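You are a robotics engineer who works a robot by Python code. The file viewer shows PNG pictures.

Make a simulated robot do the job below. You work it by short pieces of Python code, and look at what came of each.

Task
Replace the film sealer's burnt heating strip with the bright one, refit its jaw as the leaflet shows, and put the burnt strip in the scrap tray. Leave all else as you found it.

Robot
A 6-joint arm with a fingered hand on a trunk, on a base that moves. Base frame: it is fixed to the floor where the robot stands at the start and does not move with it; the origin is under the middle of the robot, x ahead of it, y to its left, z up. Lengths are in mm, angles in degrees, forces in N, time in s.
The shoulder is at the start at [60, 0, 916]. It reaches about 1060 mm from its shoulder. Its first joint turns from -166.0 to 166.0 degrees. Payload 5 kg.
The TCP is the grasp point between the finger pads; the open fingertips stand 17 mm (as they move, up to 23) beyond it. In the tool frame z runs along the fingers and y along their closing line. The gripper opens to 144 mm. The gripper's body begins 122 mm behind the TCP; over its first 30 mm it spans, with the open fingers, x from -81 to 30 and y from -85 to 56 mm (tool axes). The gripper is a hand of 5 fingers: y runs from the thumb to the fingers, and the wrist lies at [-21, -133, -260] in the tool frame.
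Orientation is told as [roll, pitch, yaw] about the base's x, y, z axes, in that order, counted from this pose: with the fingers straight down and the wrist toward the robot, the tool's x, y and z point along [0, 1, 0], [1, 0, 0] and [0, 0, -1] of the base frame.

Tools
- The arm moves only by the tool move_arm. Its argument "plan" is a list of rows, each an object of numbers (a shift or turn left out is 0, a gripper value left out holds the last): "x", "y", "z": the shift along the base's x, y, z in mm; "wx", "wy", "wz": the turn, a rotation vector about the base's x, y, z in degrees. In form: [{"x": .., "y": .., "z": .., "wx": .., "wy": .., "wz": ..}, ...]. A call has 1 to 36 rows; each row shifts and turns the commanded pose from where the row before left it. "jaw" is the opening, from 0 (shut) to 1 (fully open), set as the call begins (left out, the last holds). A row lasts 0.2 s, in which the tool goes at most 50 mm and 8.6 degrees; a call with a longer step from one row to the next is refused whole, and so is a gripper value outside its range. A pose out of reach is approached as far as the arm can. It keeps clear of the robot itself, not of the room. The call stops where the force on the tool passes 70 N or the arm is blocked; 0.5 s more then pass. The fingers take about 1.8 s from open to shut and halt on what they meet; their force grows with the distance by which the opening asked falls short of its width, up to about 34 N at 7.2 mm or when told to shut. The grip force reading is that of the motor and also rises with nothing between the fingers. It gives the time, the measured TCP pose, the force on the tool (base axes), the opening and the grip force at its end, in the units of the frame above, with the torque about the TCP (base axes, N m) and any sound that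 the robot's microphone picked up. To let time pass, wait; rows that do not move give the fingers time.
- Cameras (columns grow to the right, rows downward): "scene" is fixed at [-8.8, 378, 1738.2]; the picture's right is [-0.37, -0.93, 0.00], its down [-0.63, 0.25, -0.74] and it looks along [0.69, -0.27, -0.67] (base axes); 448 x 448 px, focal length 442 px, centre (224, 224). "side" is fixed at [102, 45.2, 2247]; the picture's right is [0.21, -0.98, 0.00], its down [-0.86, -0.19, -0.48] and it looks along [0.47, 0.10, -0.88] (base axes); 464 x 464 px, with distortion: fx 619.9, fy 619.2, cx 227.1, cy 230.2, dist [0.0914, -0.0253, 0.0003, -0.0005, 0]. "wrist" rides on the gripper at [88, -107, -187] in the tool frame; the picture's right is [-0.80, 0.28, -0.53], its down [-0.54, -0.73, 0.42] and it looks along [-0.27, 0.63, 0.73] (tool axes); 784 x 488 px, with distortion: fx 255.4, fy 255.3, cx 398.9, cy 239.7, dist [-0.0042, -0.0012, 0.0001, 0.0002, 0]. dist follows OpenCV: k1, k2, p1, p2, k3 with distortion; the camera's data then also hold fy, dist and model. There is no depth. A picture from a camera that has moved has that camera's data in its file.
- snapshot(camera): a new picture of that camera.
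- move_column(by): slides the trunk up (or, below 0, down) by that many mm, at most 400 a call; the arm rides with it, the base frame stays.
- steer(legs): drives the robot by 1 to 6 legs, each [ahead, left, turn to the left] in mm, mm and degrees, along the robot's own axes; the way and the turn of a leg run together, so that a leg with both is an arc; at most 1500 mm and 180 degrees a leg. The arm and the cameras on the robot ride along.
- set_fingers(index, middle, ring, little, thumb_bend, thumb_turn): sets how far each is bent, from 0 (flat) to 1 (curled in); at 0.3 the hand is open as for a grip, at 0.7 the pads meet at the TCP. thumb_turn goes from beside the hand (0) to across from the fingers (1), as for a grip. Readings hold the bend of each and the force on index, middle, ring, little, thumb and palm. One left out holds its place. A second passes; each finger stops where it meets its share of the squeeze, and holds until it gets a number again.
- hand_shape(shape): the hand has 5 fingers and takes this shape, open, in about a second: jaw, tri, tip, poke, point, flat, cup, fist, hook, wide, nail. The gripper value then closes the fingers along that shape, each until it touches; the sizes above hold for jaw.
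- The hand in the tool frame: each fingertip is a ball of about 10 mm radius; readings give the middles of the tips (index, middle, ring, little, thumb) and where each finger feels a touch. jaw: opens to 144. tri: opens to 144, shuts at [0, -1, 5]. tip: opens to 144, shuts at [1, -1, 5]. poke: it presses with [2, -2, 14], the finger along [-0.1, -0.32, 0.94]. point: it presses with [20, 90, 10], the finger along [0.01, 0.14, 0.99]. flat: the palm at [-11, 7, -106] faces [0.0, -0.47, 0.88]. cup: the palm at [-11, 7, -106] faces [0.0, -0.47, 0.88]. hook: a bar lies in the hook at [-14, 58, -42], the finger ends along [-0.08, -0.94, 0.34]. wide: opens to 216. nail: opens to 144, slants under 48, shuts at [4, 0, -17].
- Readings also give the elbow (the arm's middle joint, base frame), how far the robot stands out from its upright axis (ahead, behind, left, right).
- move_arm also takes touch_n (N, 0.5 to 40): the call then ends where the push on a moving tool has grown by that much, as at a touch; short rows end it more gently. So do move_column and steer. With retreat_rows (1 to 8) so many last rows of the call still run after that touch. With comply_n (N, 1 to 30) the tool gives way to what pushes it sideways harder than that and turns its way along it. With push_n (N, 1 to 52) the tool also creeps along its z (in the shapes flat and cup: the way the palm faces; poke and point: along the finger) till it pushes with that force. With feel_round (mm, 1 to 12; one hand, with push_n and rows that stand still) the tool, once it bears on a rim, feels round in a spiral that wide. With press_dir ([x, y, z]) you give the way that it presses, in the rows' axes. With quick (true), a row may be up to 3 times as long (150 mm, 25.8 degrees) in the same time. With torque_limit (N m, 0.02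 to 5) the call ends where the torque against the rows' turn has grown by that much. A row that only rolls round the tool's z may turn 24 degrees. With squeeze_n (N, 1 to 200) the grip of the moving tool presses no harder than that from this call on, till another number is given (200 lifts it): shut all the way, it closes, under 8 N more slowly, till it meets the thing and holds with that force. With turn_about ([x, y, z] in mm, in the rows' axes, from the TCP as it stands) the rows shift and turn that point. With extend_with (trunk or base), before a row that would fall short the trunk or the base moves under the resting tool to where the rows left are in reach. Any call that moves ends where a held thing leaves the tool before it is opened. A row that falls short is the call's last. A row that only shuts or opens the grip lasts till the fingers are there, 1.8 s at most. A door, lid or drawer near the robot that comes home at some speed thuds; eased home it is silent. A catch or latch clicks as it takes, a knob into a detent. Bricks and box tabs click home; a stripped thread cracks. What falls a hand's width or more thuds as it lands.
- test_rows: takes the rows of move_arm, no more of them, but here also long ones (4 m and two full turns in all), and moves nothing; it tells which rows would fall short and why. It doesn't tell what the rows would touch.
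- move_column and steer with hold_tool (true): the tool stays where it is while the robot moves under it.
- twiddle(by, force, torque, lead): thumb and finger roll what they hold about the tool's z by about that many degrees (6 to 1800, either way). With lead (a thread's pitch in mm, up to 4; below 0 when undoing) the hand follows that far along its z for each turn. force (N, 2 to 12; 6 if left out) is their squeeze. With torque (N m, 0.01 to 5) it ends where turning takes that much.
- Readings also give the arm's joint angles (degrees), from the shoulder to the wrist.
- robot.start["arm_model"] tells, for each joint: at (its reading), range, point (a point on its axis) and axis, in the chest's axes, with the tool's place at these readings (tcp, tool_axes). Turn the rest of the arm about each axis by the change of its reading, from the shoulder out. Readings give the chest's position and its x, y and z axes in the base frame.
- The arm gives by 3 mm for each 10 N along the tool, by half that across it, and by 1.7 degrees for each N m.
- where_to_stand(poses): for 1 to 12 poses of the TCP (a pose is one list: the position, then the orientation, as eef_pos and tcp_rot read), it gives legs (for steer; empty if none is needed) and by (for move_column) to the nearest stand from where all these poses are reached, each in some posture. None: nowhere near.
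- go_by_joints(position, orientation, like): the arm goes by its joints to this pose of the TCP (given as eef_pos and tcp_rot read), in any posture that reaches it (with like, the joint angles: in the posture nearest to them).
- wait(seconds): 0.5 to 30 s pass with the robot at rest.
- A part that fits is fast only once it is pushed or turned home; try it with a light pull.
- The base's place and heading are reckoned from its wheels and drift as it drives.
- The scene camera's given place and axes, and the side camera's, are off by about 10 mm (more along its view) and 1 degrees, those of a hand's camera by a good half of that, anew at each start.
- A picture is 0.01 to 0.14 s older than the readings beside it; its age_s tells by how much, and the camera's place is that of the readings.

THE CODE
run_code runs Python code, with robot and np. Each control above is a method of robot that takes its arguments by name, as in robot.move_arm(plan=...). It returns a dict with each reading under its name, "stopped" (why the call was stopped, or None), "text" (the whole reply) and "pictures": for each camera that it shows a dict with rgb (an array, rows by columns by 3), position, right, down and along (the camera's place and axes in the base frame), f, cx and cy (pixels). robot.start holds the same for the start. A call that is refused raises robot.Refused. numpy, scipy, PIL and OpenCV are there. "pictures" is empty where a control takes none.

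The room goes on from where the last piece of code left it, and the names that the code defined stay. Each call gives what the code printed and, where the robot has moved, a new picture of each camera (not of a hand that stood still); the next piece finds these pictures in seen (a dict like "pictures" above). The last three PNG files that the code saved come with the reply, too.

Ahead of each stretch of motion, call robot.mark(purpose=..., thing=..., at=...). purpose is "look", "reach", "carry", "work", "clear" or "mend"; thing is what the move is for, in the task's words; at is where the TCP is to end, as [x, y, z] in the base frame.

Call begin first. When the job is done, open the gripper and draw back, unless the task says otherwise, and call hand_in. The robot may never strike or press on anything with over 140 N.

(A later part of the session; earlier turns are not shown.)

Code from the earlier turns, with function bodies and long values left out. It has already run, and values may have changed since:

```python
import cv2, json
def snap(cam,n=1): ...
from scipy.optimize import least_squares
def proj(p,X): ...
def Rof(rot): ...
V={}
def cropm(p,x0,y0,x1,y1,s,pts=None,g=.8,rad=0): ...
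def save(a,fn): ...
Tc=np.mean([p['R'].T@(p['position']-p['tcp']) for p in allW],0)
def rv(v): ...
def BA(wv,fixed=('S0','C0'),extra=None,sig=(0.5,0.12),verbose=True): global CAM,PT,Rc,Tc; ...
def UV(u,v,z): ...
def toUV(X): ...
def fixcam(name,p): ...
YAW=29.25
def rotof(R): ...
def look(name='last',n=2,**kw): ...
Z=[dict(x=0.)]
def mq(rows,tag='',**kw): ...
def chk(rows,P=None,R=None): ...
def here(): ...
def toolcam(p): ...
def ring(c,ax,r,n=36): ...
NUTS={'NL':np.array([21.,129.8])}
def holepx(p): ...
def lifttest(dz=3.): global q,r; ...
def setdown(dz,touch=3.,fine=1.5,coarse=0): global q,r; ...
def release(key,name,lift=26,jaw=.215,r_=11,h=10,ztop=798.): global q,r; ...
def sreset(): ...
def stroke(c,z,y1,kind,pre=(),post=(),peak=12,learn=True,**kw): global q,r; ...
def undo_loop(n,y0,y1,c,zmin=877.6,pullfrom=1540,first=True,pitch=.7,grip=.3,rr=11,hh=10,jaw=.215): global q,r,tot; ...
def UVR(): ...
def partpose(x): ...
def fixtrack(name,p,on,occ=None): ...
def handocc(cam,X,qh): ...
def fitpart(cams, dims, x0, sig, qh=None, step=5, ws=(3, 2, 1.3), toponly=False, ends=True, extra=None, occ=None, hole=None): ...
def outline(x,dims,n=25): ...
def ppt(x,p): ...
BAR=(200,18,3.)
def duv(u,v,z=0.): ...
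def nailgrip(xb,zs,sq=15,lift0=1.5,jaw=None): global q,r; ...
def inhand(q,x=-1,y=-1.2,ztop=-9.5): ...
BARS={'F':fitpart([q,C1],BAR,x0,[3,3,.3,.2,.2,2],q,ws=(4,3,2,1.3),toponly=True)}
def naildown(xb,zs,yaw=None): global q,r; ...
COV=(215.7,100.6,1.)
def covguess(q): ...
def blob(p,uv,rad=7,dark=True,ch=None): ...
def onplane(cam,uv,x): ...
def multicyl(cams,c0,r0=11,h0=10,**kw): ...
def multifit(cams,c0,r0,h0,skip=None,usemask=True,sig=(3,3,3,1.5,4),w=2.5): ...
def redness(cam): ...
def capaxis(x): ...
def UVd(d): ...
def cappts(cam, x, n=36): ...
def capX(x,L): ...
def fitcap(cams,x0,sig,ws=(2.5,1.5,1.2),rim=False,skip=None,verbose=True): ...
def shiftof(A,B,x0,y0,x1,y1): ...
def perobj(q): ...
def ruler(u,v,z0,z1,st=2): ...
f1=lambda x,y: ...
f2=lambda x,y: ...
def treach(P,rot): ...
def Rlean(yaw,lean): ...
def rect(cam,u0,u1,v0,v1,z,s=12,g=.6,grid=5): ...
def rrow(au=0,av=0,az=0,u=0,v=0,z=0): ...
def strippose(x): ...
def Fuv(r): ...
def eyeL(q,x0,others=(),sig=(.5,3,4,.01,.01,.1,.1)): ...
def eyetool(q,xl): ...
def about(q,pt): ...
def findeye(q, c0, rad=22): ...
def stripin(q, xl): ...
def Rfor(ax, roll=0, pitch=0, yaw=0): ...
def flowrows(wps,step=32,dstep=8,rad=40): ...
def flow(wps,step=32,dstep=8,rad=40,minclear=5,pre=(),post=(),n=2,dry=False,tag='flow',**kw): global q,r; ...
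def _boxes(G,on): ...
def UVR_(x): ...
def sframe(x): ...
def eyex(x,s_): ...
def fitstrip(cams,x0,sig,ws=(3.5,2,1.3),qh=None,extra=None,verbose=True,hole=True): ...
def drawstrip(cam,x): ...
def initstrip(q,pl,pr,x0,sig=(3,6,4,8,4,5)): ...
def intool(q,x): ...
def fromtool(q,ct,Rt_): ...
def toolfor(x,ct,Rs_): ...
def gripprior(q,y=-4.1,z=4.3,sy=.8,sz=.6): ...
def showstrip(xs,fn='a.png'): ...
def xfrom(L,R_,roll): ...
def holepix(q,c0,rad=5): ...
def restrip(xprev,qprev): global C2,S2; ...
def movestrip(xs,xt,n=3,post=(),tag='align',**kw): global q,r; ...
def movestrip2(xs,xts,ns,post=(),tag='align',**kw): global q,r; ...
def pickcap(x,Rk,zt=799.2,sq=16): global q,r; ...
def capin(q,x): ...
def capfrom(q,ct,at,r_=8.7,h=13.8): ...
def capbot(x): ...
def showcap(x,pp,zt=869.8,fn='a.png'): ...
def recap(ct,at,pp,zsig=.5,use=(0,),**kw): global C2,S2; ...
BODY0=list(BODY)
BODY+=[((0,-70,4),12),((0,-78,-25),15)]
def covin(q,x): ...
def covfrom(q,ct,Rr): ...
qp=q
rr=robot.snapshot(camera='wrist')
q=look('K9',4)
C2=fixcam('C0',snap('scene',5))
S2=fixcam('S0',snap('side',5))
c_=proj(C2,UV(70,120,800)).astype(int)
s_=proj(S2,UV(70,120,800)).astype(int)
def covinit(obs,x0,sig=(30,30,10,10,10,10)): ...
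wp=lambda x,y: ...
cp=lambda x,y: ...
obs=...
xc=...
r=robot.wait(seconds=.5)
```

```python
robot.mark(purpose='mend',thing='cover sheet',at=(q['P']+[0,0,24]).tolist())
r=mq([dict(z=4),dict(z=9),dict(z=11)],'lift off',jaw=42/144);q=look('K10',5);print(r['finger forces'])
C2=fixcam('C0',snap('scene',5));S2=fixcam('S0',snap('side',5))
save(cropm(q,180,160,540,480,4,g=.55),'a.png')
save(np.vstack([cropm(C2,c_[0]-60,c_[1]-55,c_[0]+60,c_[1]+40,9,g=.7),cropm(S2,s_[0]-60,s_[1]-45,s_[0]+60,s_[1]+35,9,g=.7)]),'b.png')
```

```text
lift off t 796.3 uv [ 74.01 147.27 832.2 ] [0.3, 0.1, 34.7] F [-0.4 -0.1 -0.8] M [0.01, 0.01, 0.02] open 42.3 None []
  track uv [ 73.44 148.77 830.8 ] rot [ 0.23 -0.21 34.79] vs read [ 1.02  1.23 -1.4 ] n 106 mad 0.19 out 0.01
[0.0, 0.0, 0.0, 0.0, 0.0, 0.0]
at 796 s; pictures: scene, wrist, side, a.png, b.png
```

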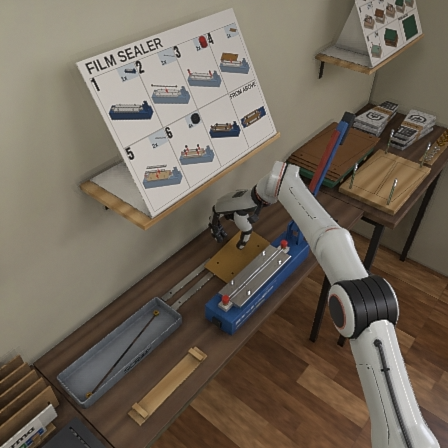

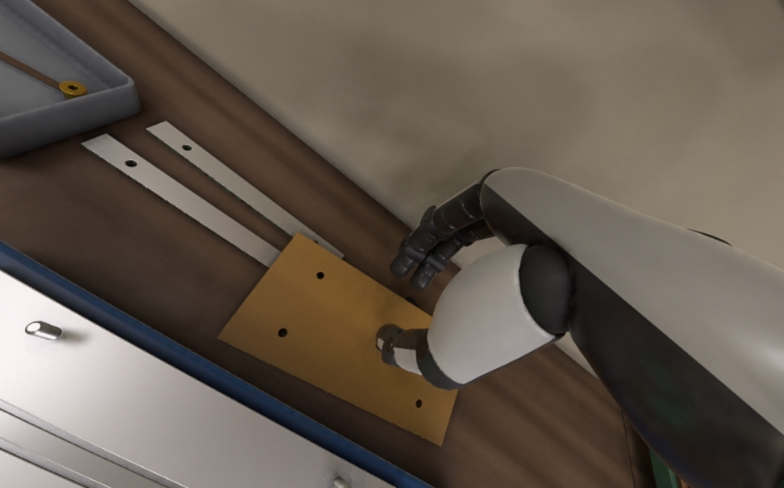

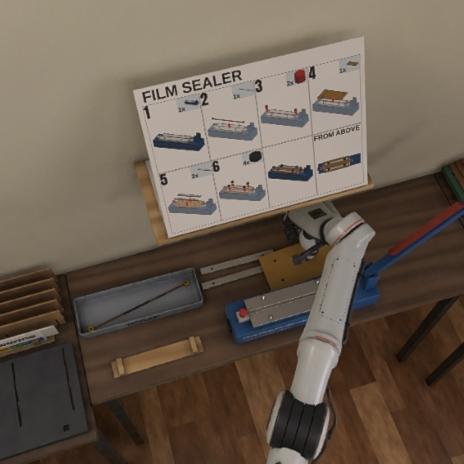

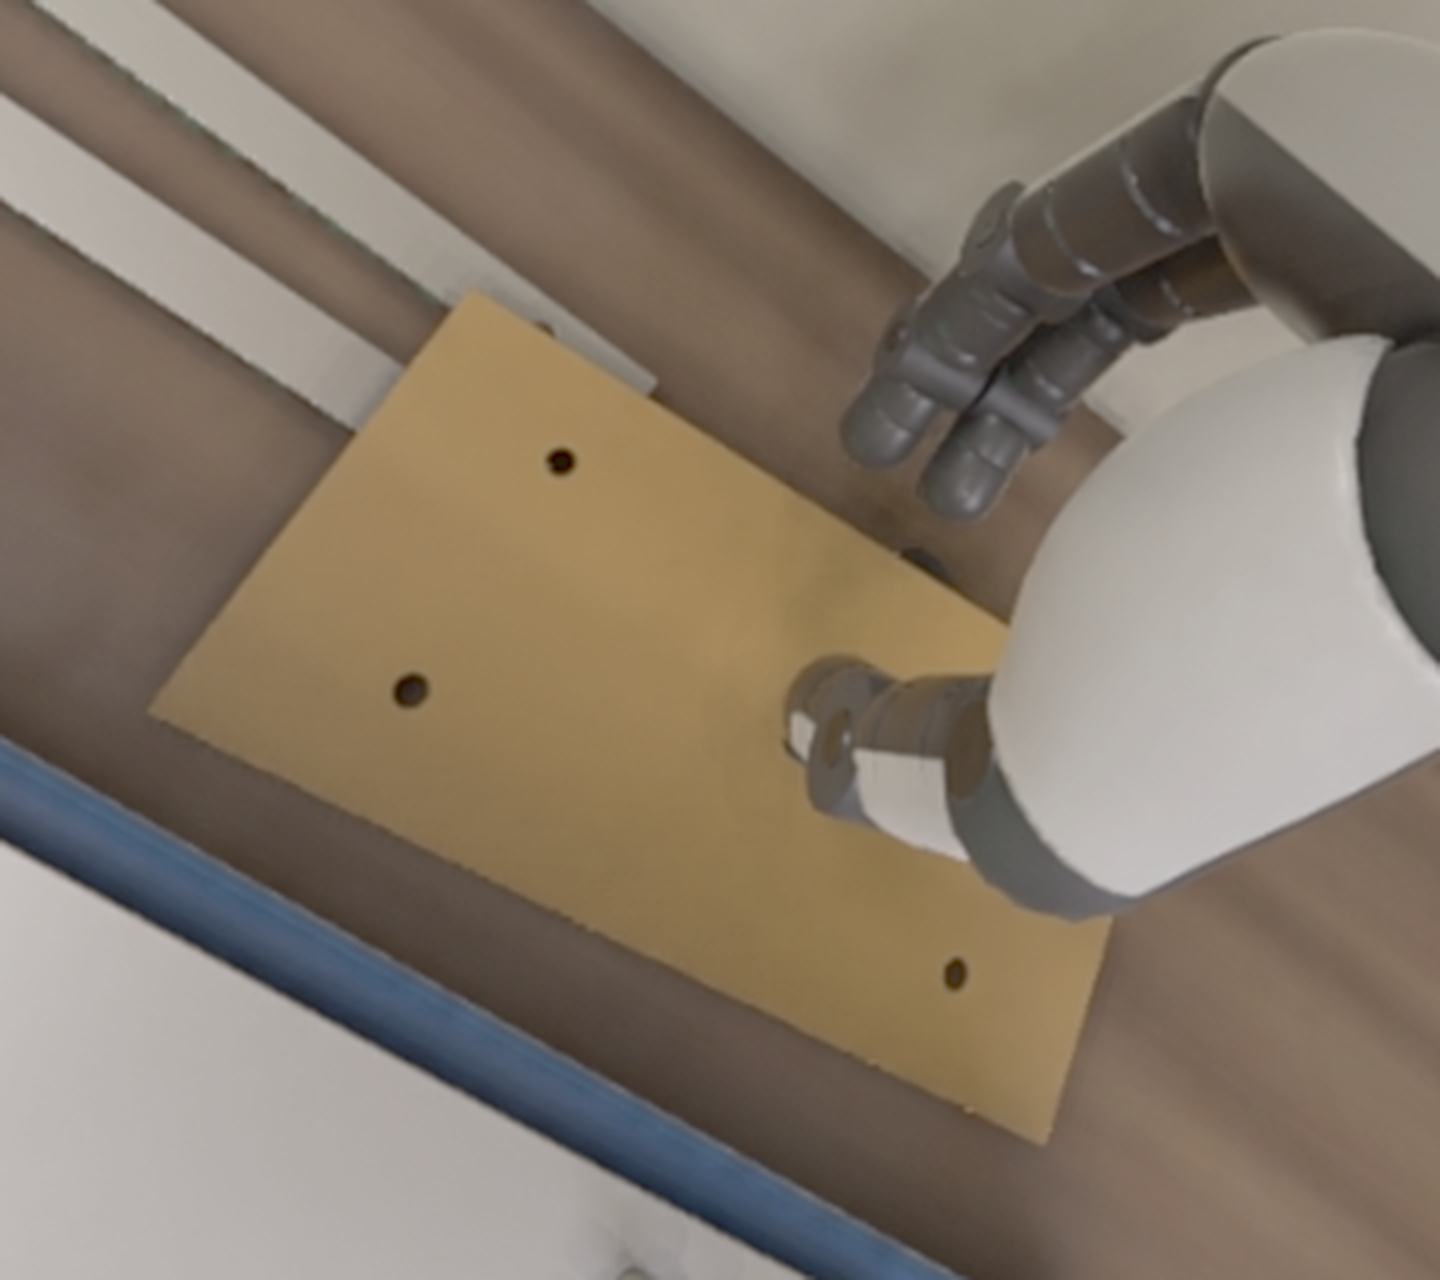

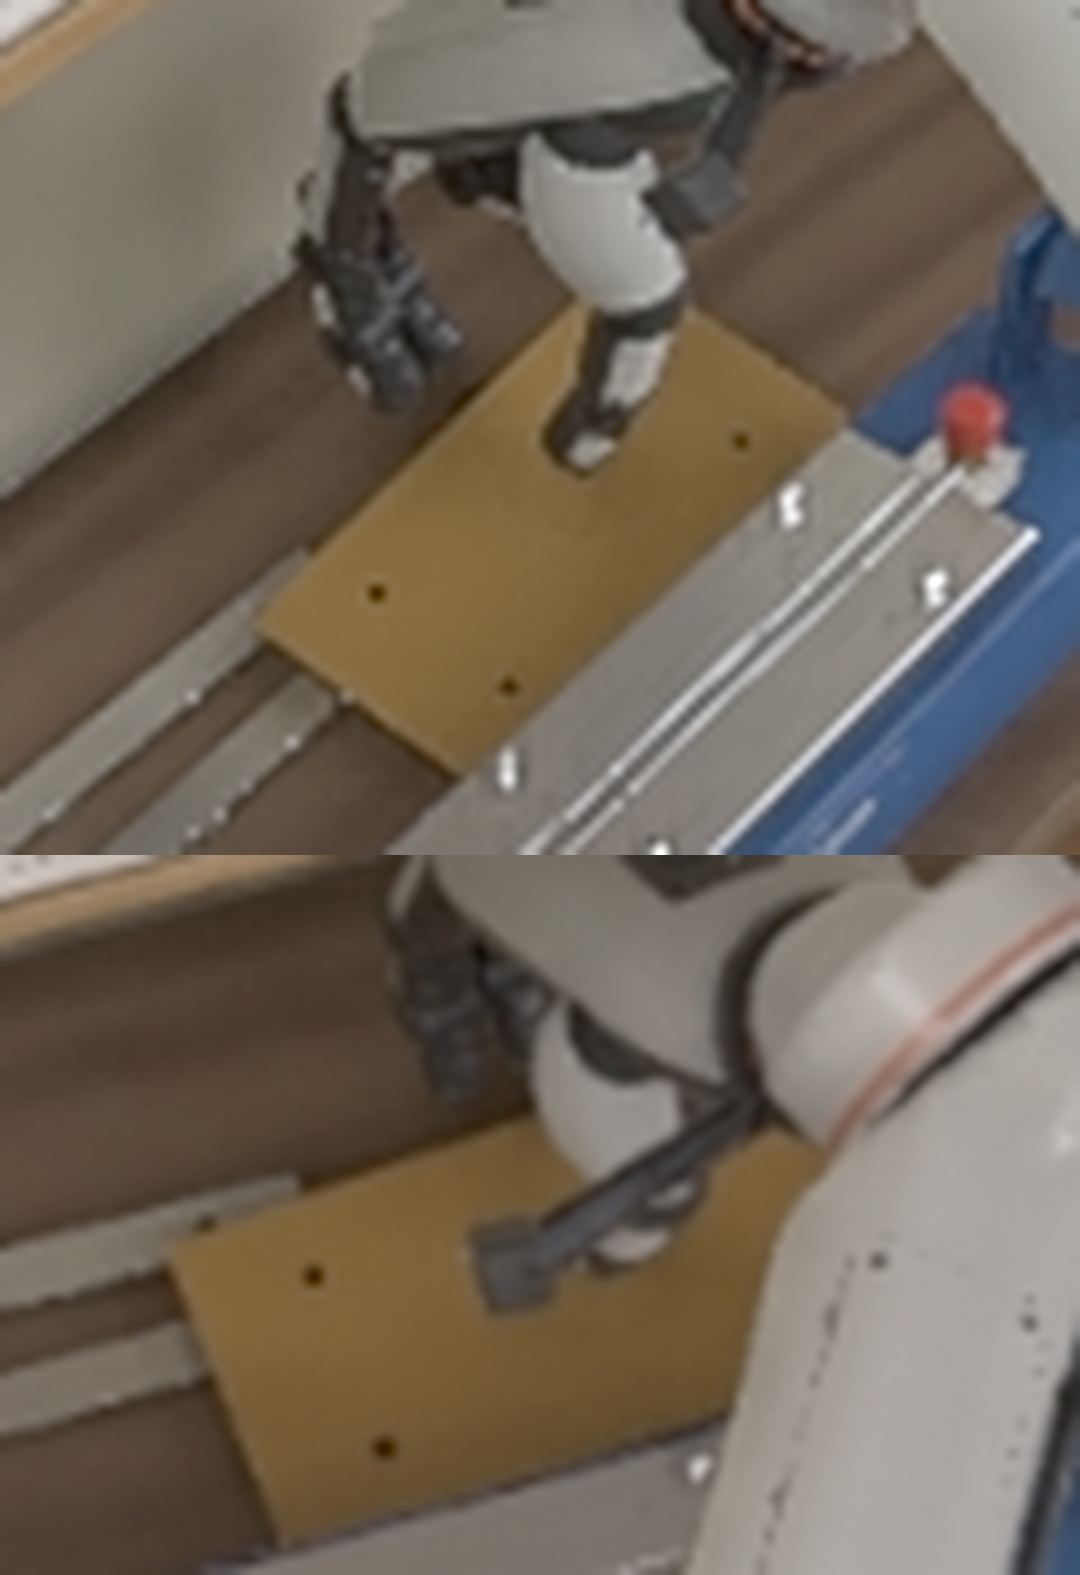

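```python
obs=[(q,(-70,27.2,0),wp(561,461)),(q,(-70,-27.2,0),wp(411,690)),(q,(70,-27.2,0),wp(955,973)),(q,(-107.8,-50.3,0),wp(147,712)),(q,(107.8,-50.3,0),wp(1046,1145)),(q,(-107.8,50.3,0),wp(474,288)),(C2,(-70,27.2,0),cp(377,593)),(C2,(-70,-27.2,0),cp(509,686)),(C2,(70,-27.2,0),cp(740,441))]
xc=covinit(obs,[74,120,793,8,0,4])
SOCC=[([-160,-45,783],[211,46,841]),([-115,-36,841],[115,37,855])]
xc=fitpart([q,C2,S2],COV,xc,[3,3,4,3,3,2],q,ws=(2,1.3),occ=SOCC)
x1=fitpart([q],COV,xc,[3,3,4,3,3,2],q,ws=(2,1.3))
for p in ((-107.8,-50.3,0),(107.8,-50.3,0),(-107.8,50.3,0),(107.8,50.3,0)): print(ppt(xc,p),ppt(x1,p))
for k in 'NF':
    xb=fitpart([q],BAR,BARS[k],[3,3,3,.2,.2,1],q,toponly=True,occ=[([-36,60,783],[190,176,806])]);print(BARS[k])
print(NUTS)
```

```text
[ 75.67 118.53 790.55  11.92  -0.2    4.09] 0.490709153101335
  part [ 75.32 118.44 791.14  11.02  -0.03   4.09] [(122, np.float64(0.14)), (83, np.float64(0.23)), (63, np.float64(0.19))]
  part [ 75.07 118.43 790.52  12.22  -0.7    3.95] [(122, np.float64(0.1))]
[-28.68  61.49 781.46] [-28.95  61.97 778.57]
[186.37  76.89 781.59] [186.12  76.82 781.19]
[-35.74 159.99 800.7 ] [-35.99 160.04 799.85]
[179.31 175.38 800.82] [179.09 174.89 802.48]
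  part [-94.55 131.29 786.35   0.05  -0.03   0.88] [(67, np.float64(0.03))]
[-96.61 131.84 785.77   0.03  -0.02   0.97]
  part [-86.32 169.5  787.1    0.2   -0.03  -0.79] [(63, np.float64(0.04))]
[-88.28 170.31 786.09   0.17  -0.03  -0.78]
{'NL': array([ 21. , 129.8]), 'FL': array([ 55.52, 168.95]), 'NR': array([ 95.18, 169.07]), 'FR': array([127.73, 129.45])}
at 796 s; pictures: none, as the robot has not moved
```

```python
RD=rv(UVd([-8,0,0]))@Rof([0,0,YAW+4]);FT=np.array([0.,19.5,5.5])
tg=UV(73.5,148,795+9.3)-RD@FT
robot.mark(purpose='mend',thing='cover sheet',at=(tg+UVd([-1,28,0])).tolist())
BODY[:]=BODY0
here();rows=flowrows([(tg+[0,0,9],RD)],step=12,dstep=5);print(chk(rows+[duv(0,28,-9)]))
r=mq(rows,'over',jaw=20/144);q=look(verbose=False)
tp=np.array(r['fingertips'])[[0,1,4]];print(toUV(q['P']+tp@q['Rt'].T))
r=mq([dict(z=-2)]*2+[dict(z=-1.2)]*8,'down',touch_n=2.);q=look('K11',4);print(r['finger forces'],r.get('touch'))
tp=np.array(r['fingertips'])[[0,1,4]];print(toUV(q['P']+tp@q['Rt'].T))
C2=fixcam('C0',snap('scene',4));S2=fixcam('S0',snap('side',4))
xc=fitpart([q,C2],COV,[75.3,118.7,795,0,0,4.1],[3,3,4,5,3,2],q,ws=(4,2,1.3),occ=SOCC)
save(cropm(q,160,140,540,488,4,proj(q,outline(xc,COV)),g=.55),'a.png')
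```

```text
{'shelf': 6, 'leaf': 31, 'wall': 36, 'sealer': 27, 'jaw': 17}
over t 797.6 uv [ 74.54 129.79 823.5 ] [0.6, 8.4, 33.1] F [ 0.  -0.1 -0.1] M [-0.02, -0.01, 0.0] open 21.3 None []
[[ 59.29 146.59 815.27]
 [ 83.17 148.   816.62]
 [ 73.74 107.43 824.15]]
down t 799.6 uv [ 75.76 128.29 815.2 ] [0.8, 8.5, 33.4] F [0.3 0.8 0.6] M [0.03, -0.04, -0.01] open 21.0 stopped in row 8: the force on the tool changed by as much as was asked; the commanded pose now lies on the row's line, as far along as the tool got ["stopped in row 8: the force on the tool changed by as much as was asked; the commanded pose now lies on the row's line, as far along as the tool got"]
  track uv [ 76.06 129.1  816.8 ] rot [ 0.89  9.36 33.31] vs read [0.85 0.13 1.6 ] n 127 mad 0.27 out 0.09
[0.8, 0.0, 0.1, 0.1, 0.0, 0.0] [[6.5, 22.3, 17.0], None, None, None, None]
[[ 62.88 146.9  807.82]
 [ 86.6  149.14 808.67]
 [ 77.59 106.73 816.64]]
  part [ 76.52 121.16 794.66   0.43  -0.29   3.86] [(92, np.float64(0.08)), (86, np.float64(0.15))]
at 800 s; pictures: scene, wrist, side, a.png
```

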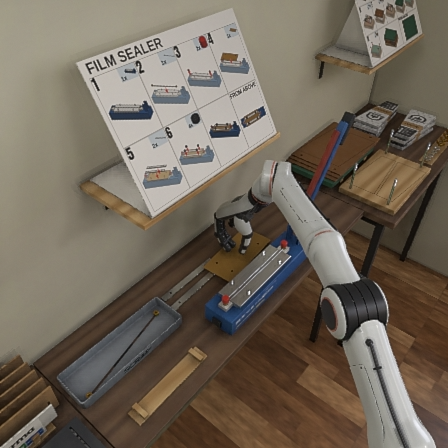

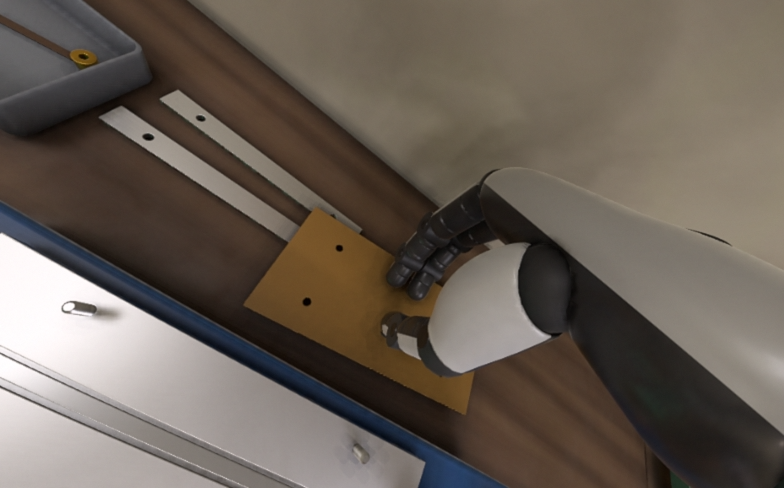

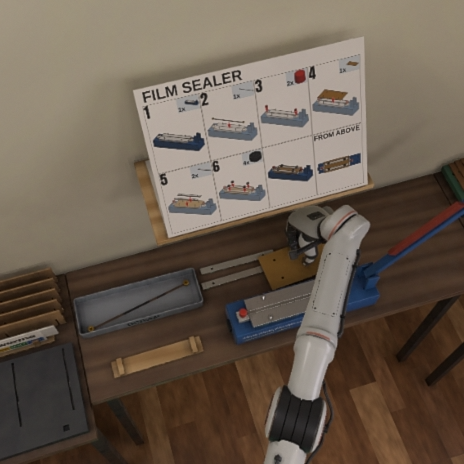

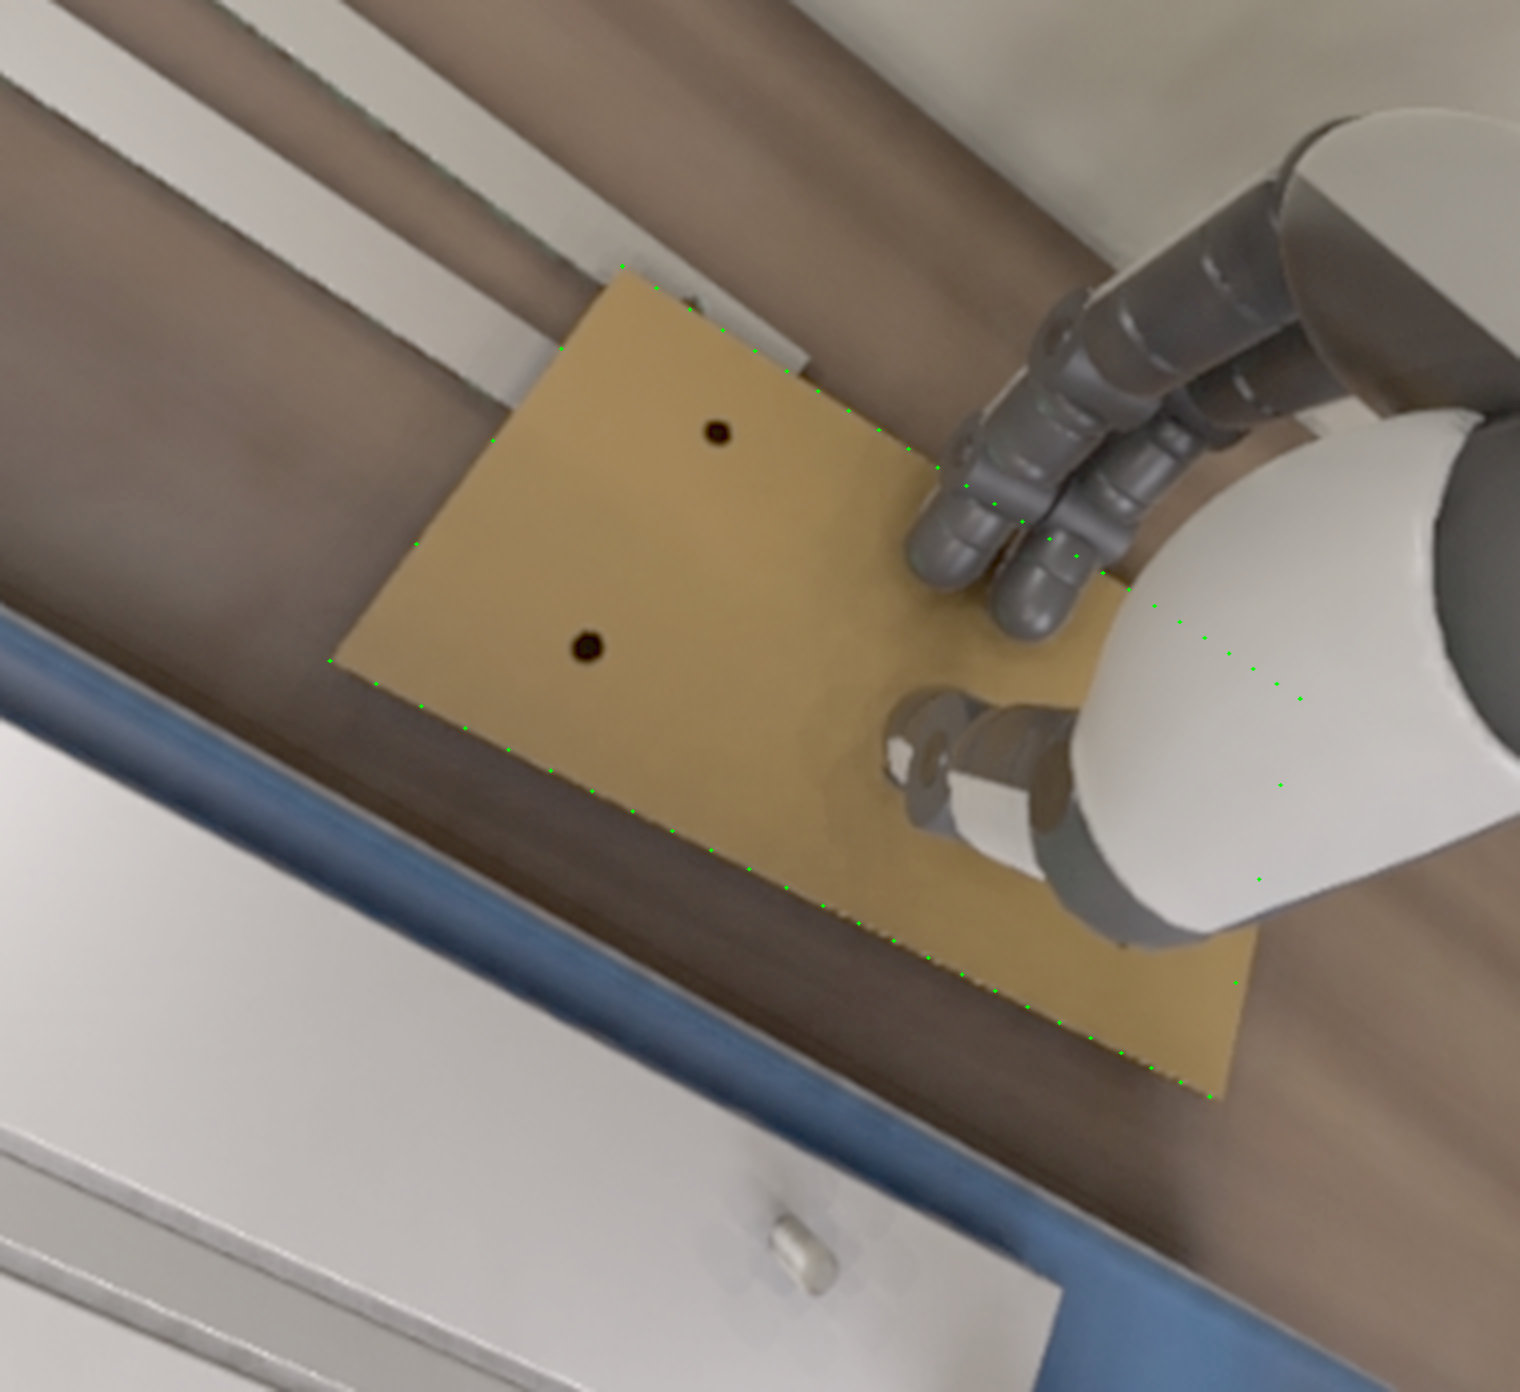

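```python
r=mq([duv(-.1,1.5),duv(-.2,3.5),duv(-.3,4.5),duv(-.3,4.5)],'drag',push_n=1.8,press_dir=[0,0,-1]);qp=q;q=look('K12',4);print(r['finger forces'],r.get('touch'))
C2=fixcam('C0',snap('scene',4))
x0=xc.copy();x0[1]+=7
cand=[]
for dv in (0,5,10,14):
    x0=xc.copy();x0[1]+=dv;x_=fitpart([q,C2],COV,x0,[3,3,4,5,3,2],q,ws=(4,2,1.3),occ=SOCC);cand.append((sum(len(o[1]) for o in fitpart.obs),x_))
xc2=max(cand,key=lambda c:c[0])[1]
save(cropm(q,160,140,540,488,3,proj(q,outline(xc2,COV)),g=.55),'a.png')
```

```text
drag t 801.0 uv [ 74.12 140.91 815.3 ] [0.8, 8.6, 33.4] F [-0.6 -0.1  1.8] M [0.01, 0.03, 0.0] open 21.0 None []
  track uv [ 74.33 142.49 813.87] rot [ 0.73  8.42 33.37] vs read [ 1.49  0.59 -1.43] n 118 mad 0.05 out 0.0
[1.9, 0.0, 0.1, 0.0, 0.0, 0.1] [[6.3, 19.9, 17.0], None, None, None, None]
  part [ 76.12 120.79 795.02  -0.53  -0.35   4.06] [(103, np.float64(0.07)), (91, np.float64(0.09))]
  part [ 76.12 120.79 795.02  -0.53  -0.35   4.06] [(103, np.float64(0.08)), (91, np.float64(0.09))]
  part [ 75.48 130.08 795.06  -0.4   -0.34   4.05] [(50, np.float64(0.11)), (63, np.float64(0.08))]
  part [ 75.38 131.25 795.01  -0.44  -0.34   4.09] [(49, np.float64(0.1)), (62, np.float64(0.09))]
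at 801 s; pictures: scene, wrist, side, a.png
```

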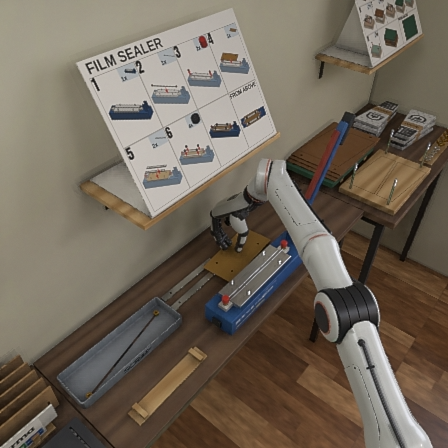

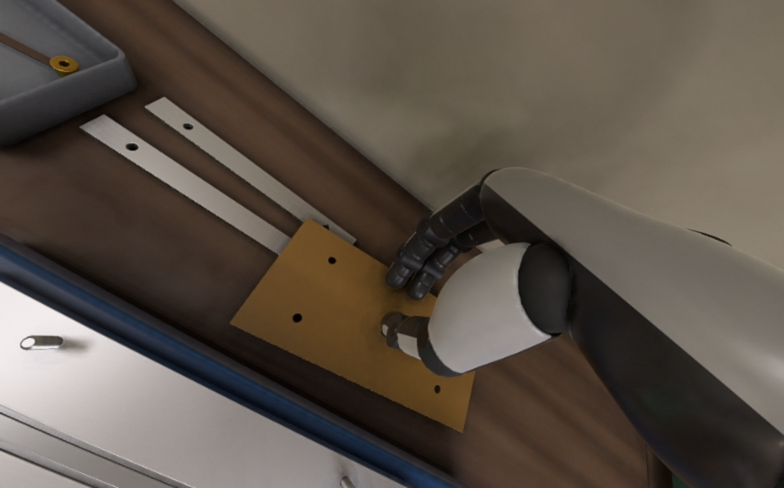

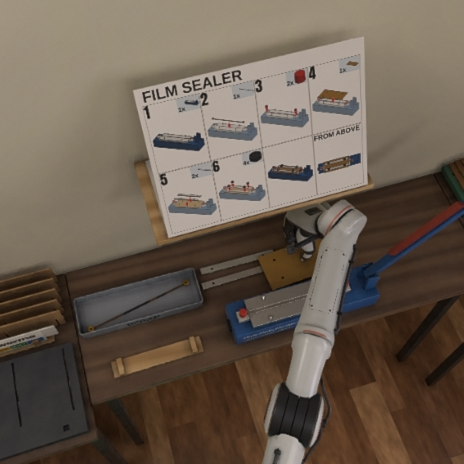

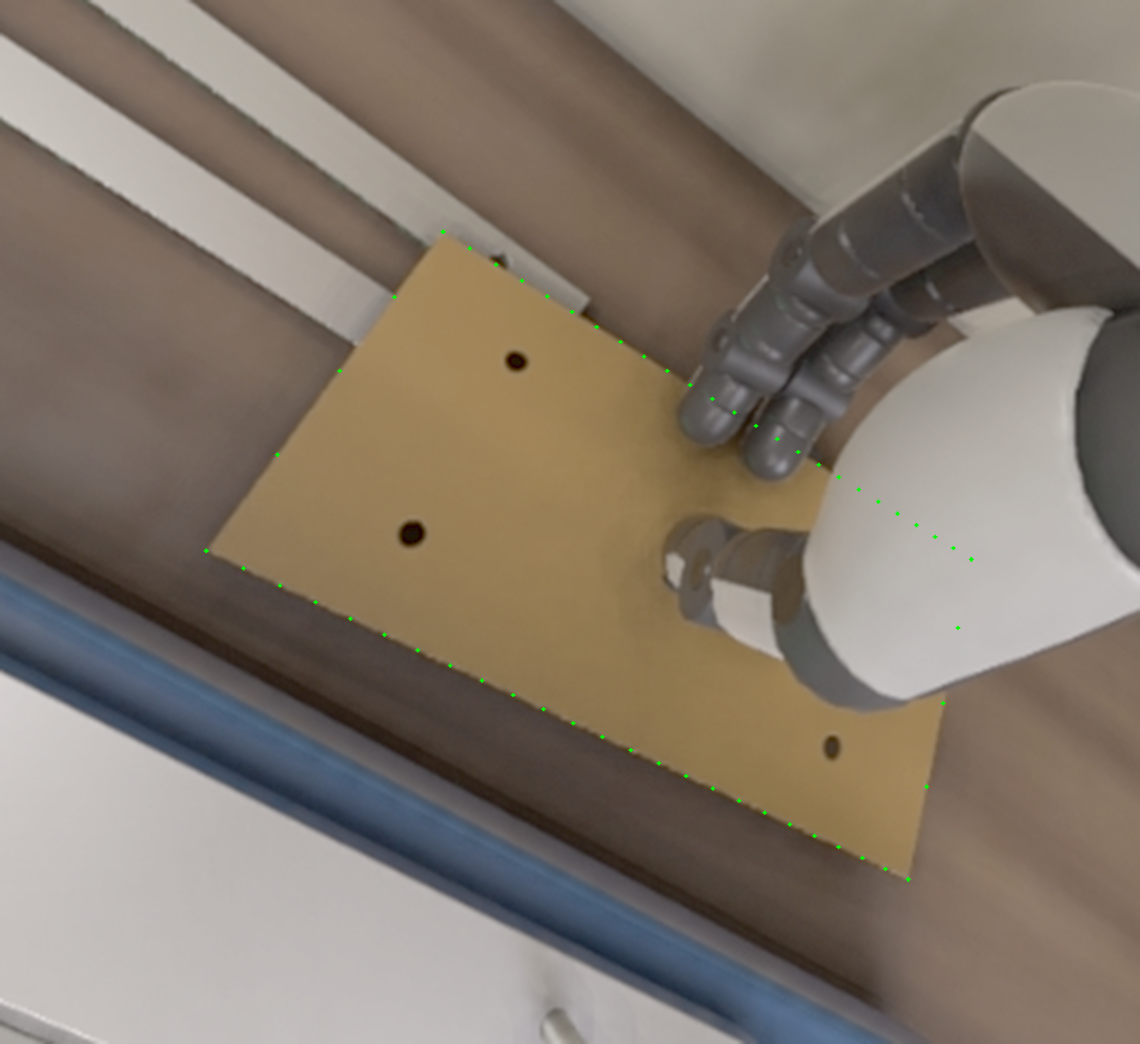

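```python
xc=xc2
k='K7';tc=toolcam(V[k]);F=np.diag([1.,-1,-1])
def grid(tc,x):
    P=[[x,y,z] for y in range(-90,-39,10) for z in range(-70,21,10)];return proj(tc,np.array(P,float)@F),P
a=cropm(V[k],350,330,480,425,12,g=.5)
for x_,col in ((11,(0,255,0)),(-11,(255,0,0))):
    uv,P=grid(tc,x_)
    for p_,P_ in zip(uv,P):
        X=(int((p_[0]-350+.5)*12),int((p_[1]-330+.5)*12));cv2.circle(a,X,3,col,-1)
        if P_[2] in(-70,-30,10): cv2.putText(a,'%d,%d'%(P_[1],P_[2]),(X[0]+4,X[1]-3),0,.5,col,1)
save(a,'a.png');print(V[k]['tips'][4])
tp=np.array(r['fingertips'])
pts=q['P']+np.array([[11,y,z] for y in range(-70,-9,10) for z in range(-70,21,10)])@q['Rt'].T
p=proj(C2,q['P']).astype(int);save(cropm(C2,p[0]-30,p[1]-45,p[0]+30,p[1]+15,16,proj(C2,pts),g=.6),'b.png')
```

```text
[ -0.3 -60.1   5.1]
at 801 s; pictures: a.png, b.png
```

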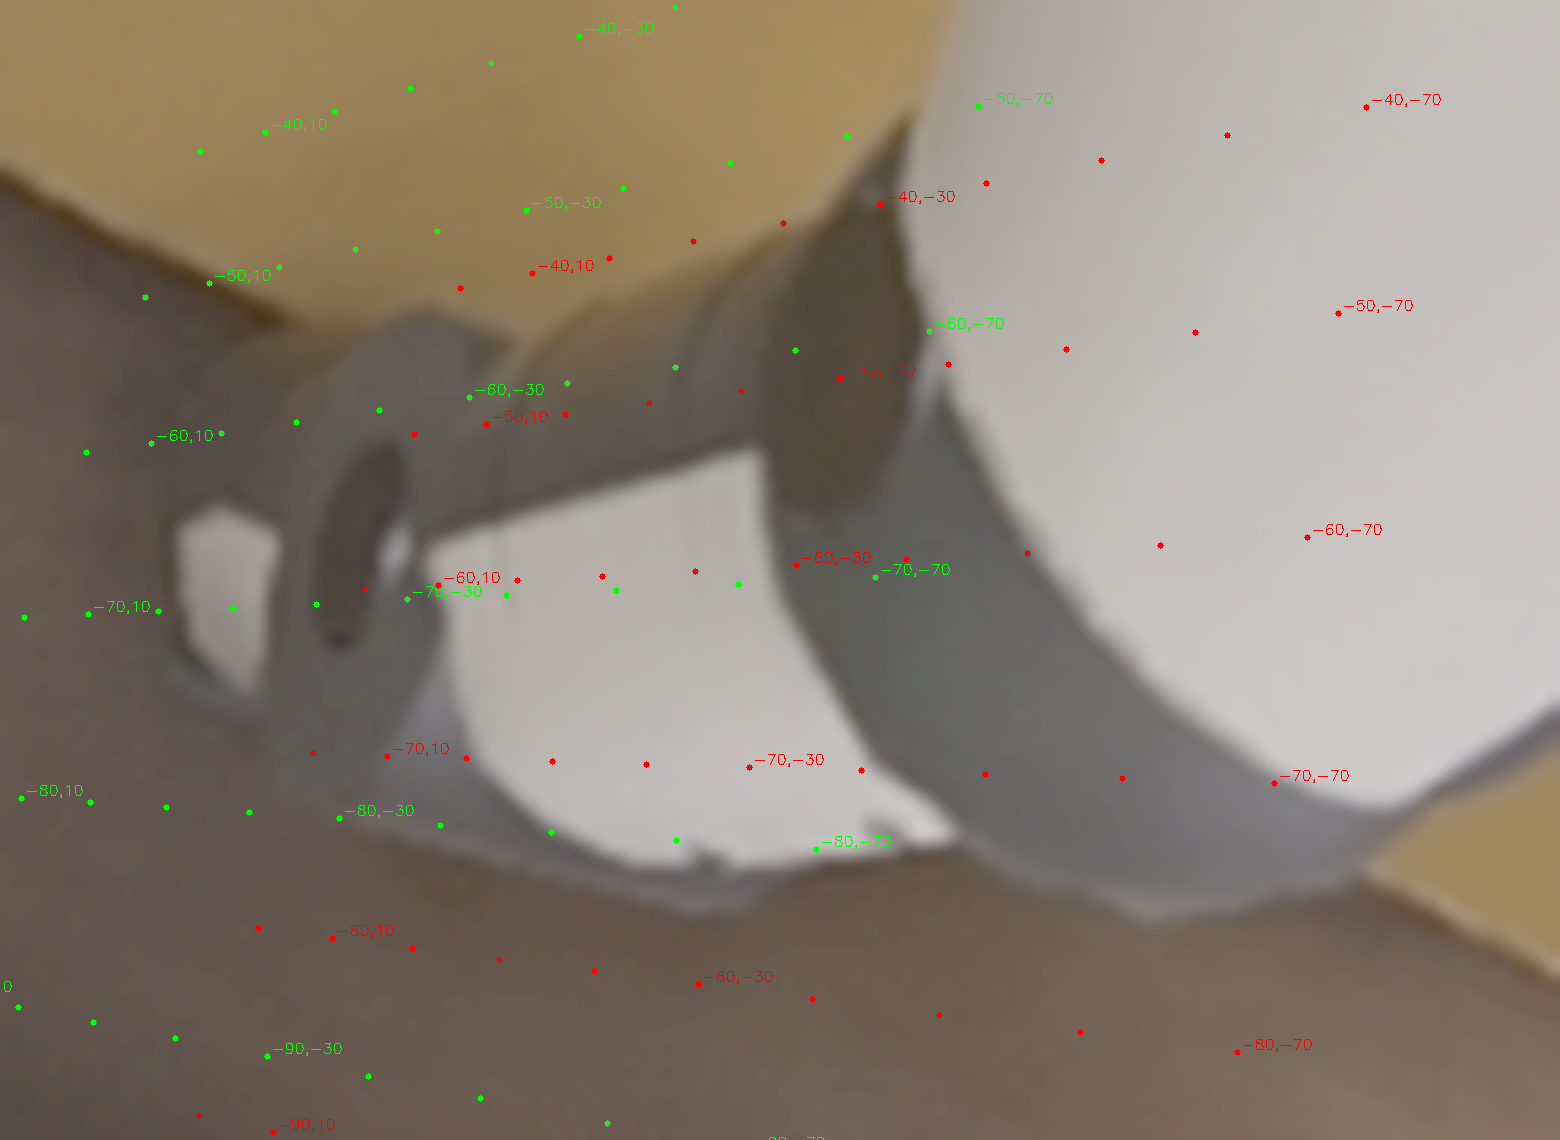

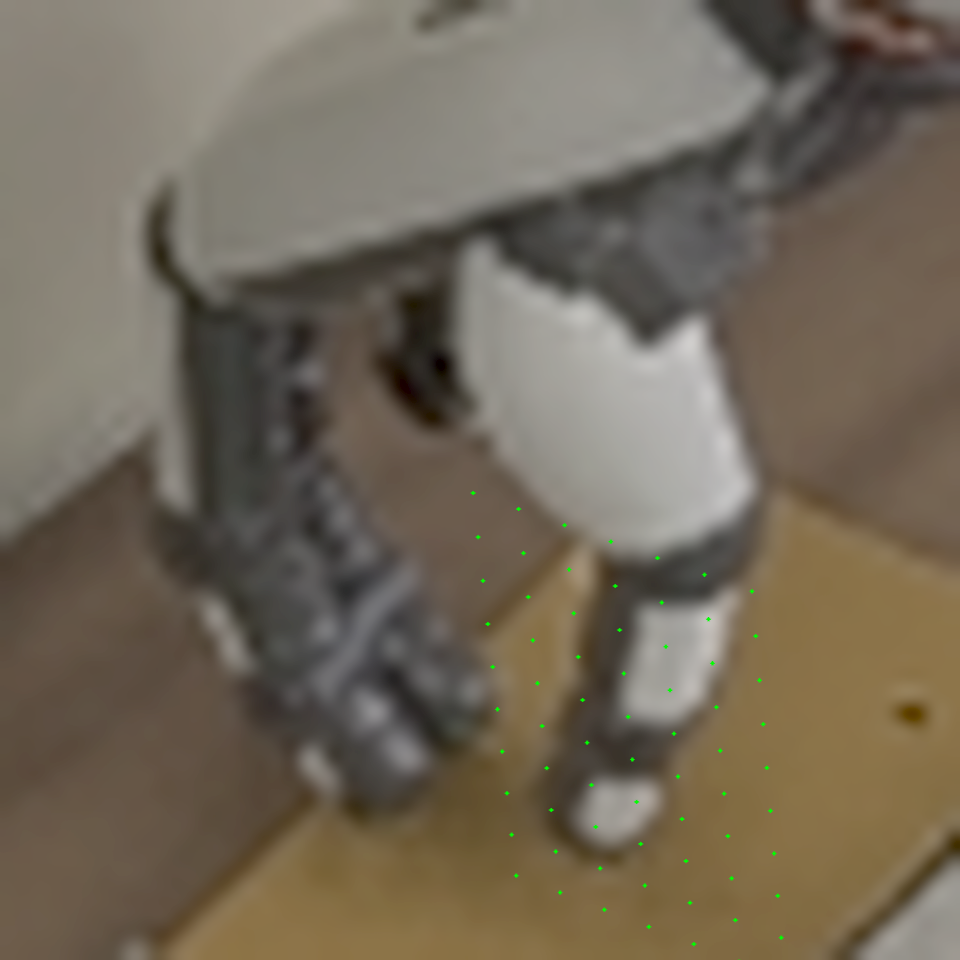

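```python
for k in('K2','K3','K4','K6','K7','K8'): print(k,V[k]['open'],V[k]['tips'][[0,1,4]].tolist())
ims=[]
for k in('K3','K7'):
    c=CAM[k];x_=fitpart([c],COV,covguess(c),[3,3,4,5,5,2],c);ct_,Rr=covin(c,x_);print(k,ct_,'near edge z',(ct_+Rr@[0,-50.3,0]),'far',(ct_+Rr@[0,50.3,0]))
    tc=toolcam(V[k]);pts=[]
    for t_ in V[k]['tips'][[0,1,4]]:
        d=t_-Tc;d/=np.linalg.norm(d);e1=np.cross(d,[0,0,1]);e1/=np.linalg.norm(e1);e2=np.cross(d,e1)
        pts+=[t_]+[t_+9.3*(np.cos(a)*e1+np.sin(a)*e2) for a in np.linspace(0,6.28,20)]
    ims.append(cropm(V[k],385,205,465,280,10,proj(tc,np.array(pts)@F),g=.5))
save(np.hstack(ims),'a.png')
```

```text
K2 93.6 [[12.8, 58.2, 5.2], [-11.5, 58.4, 5.6], [0.1, -59.2, 3.8]]
K3 97.9 [[11.7, 58.3, 6.1], [-11.5, 58.4, 5.6], [0.1, -58.7, 5.2]]
K4 97.4 [[11.7, 58.3, 6.1], [-11.5, 58.4, 5.6], [0.1, -58.7, 5.2]]
K6 113.6 [[11.8, 66.6, 6.4], [-11.2, 66.5, 5.7], [-0.1, -67.8, 3.6]]
K7 100.9 [[11.3, 59.7, 5.3], [-13.3, 57.9, 5.8], [-0.3, -60.1, 5.1]]
K8 83.7 [[11.0, 50.9, 6.4], [-13.5, 51.0, 5.5], [-0.1, -51.1, 5.1]]
  part [ -0.03  -0.15 879.41  -0.01  -0.96   0.09] [(76, np.float64(0.07))]
K3 [-0.1  -0.77  3.4 ] near edge z [ -0.11 -51.07   3.49] far [-0.1  49.53  3.3 ]
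  part [ 74.45 148.27 794.81   0.91   0.21   5.37] [(78, np.float64(0.07))]
K7 [-0.11 -0.78  3.25] near edge z [  0.03 -51.07   3.89] far [-0.25 49.52  2.6 ]
at 801 s; pictures: a.png
```

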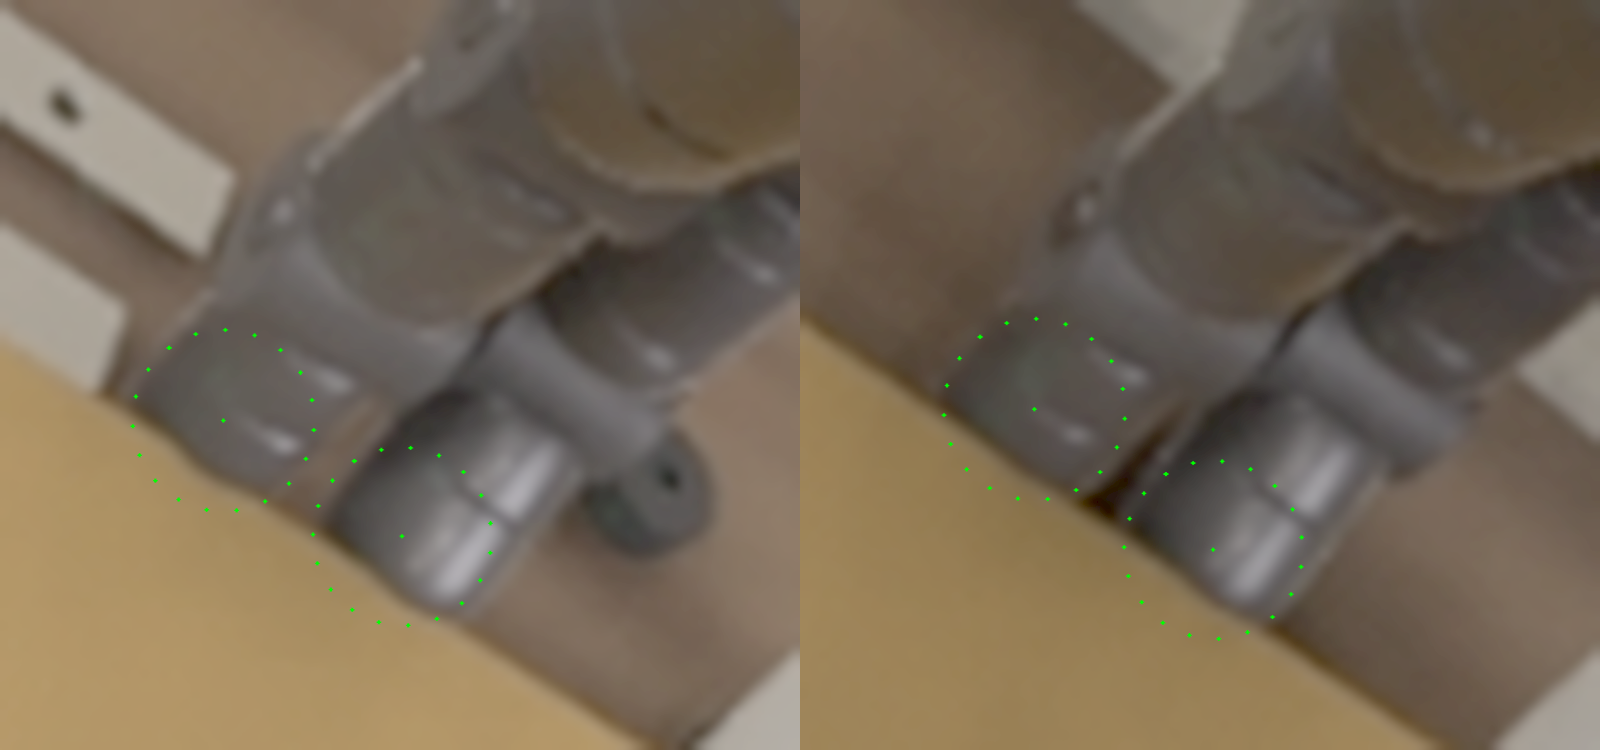

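```python
import inspect
q=look()
print(toUV(q['P']),rotof(q['Rt']))
C=fixcam('C0',snap('scene'));S=fixcam('S0',snap('side'))
save(q['rgb'],'w.png')
a=rect(C,-230,230,-70,260,795,2);b=rect(S,-230,230,-70,260,795,2)
save(a,'a.png');save(b,'b.png')
print(xc)
```

```text
track uv [ 74.32 142.5  813.87] rot [ 0.73  8.41 33.37] vs read [ 1.48  0.6  -1.43] n 118 mad 0.05 out 0.0
[ 74.32 142.5  813.87] [ 0.73  8.41 33.37]
[ 76.12 120.79 795.02  -0.53  -0.35   4.06]
at 801 s; pictures: w.png, a.png, b.png
```

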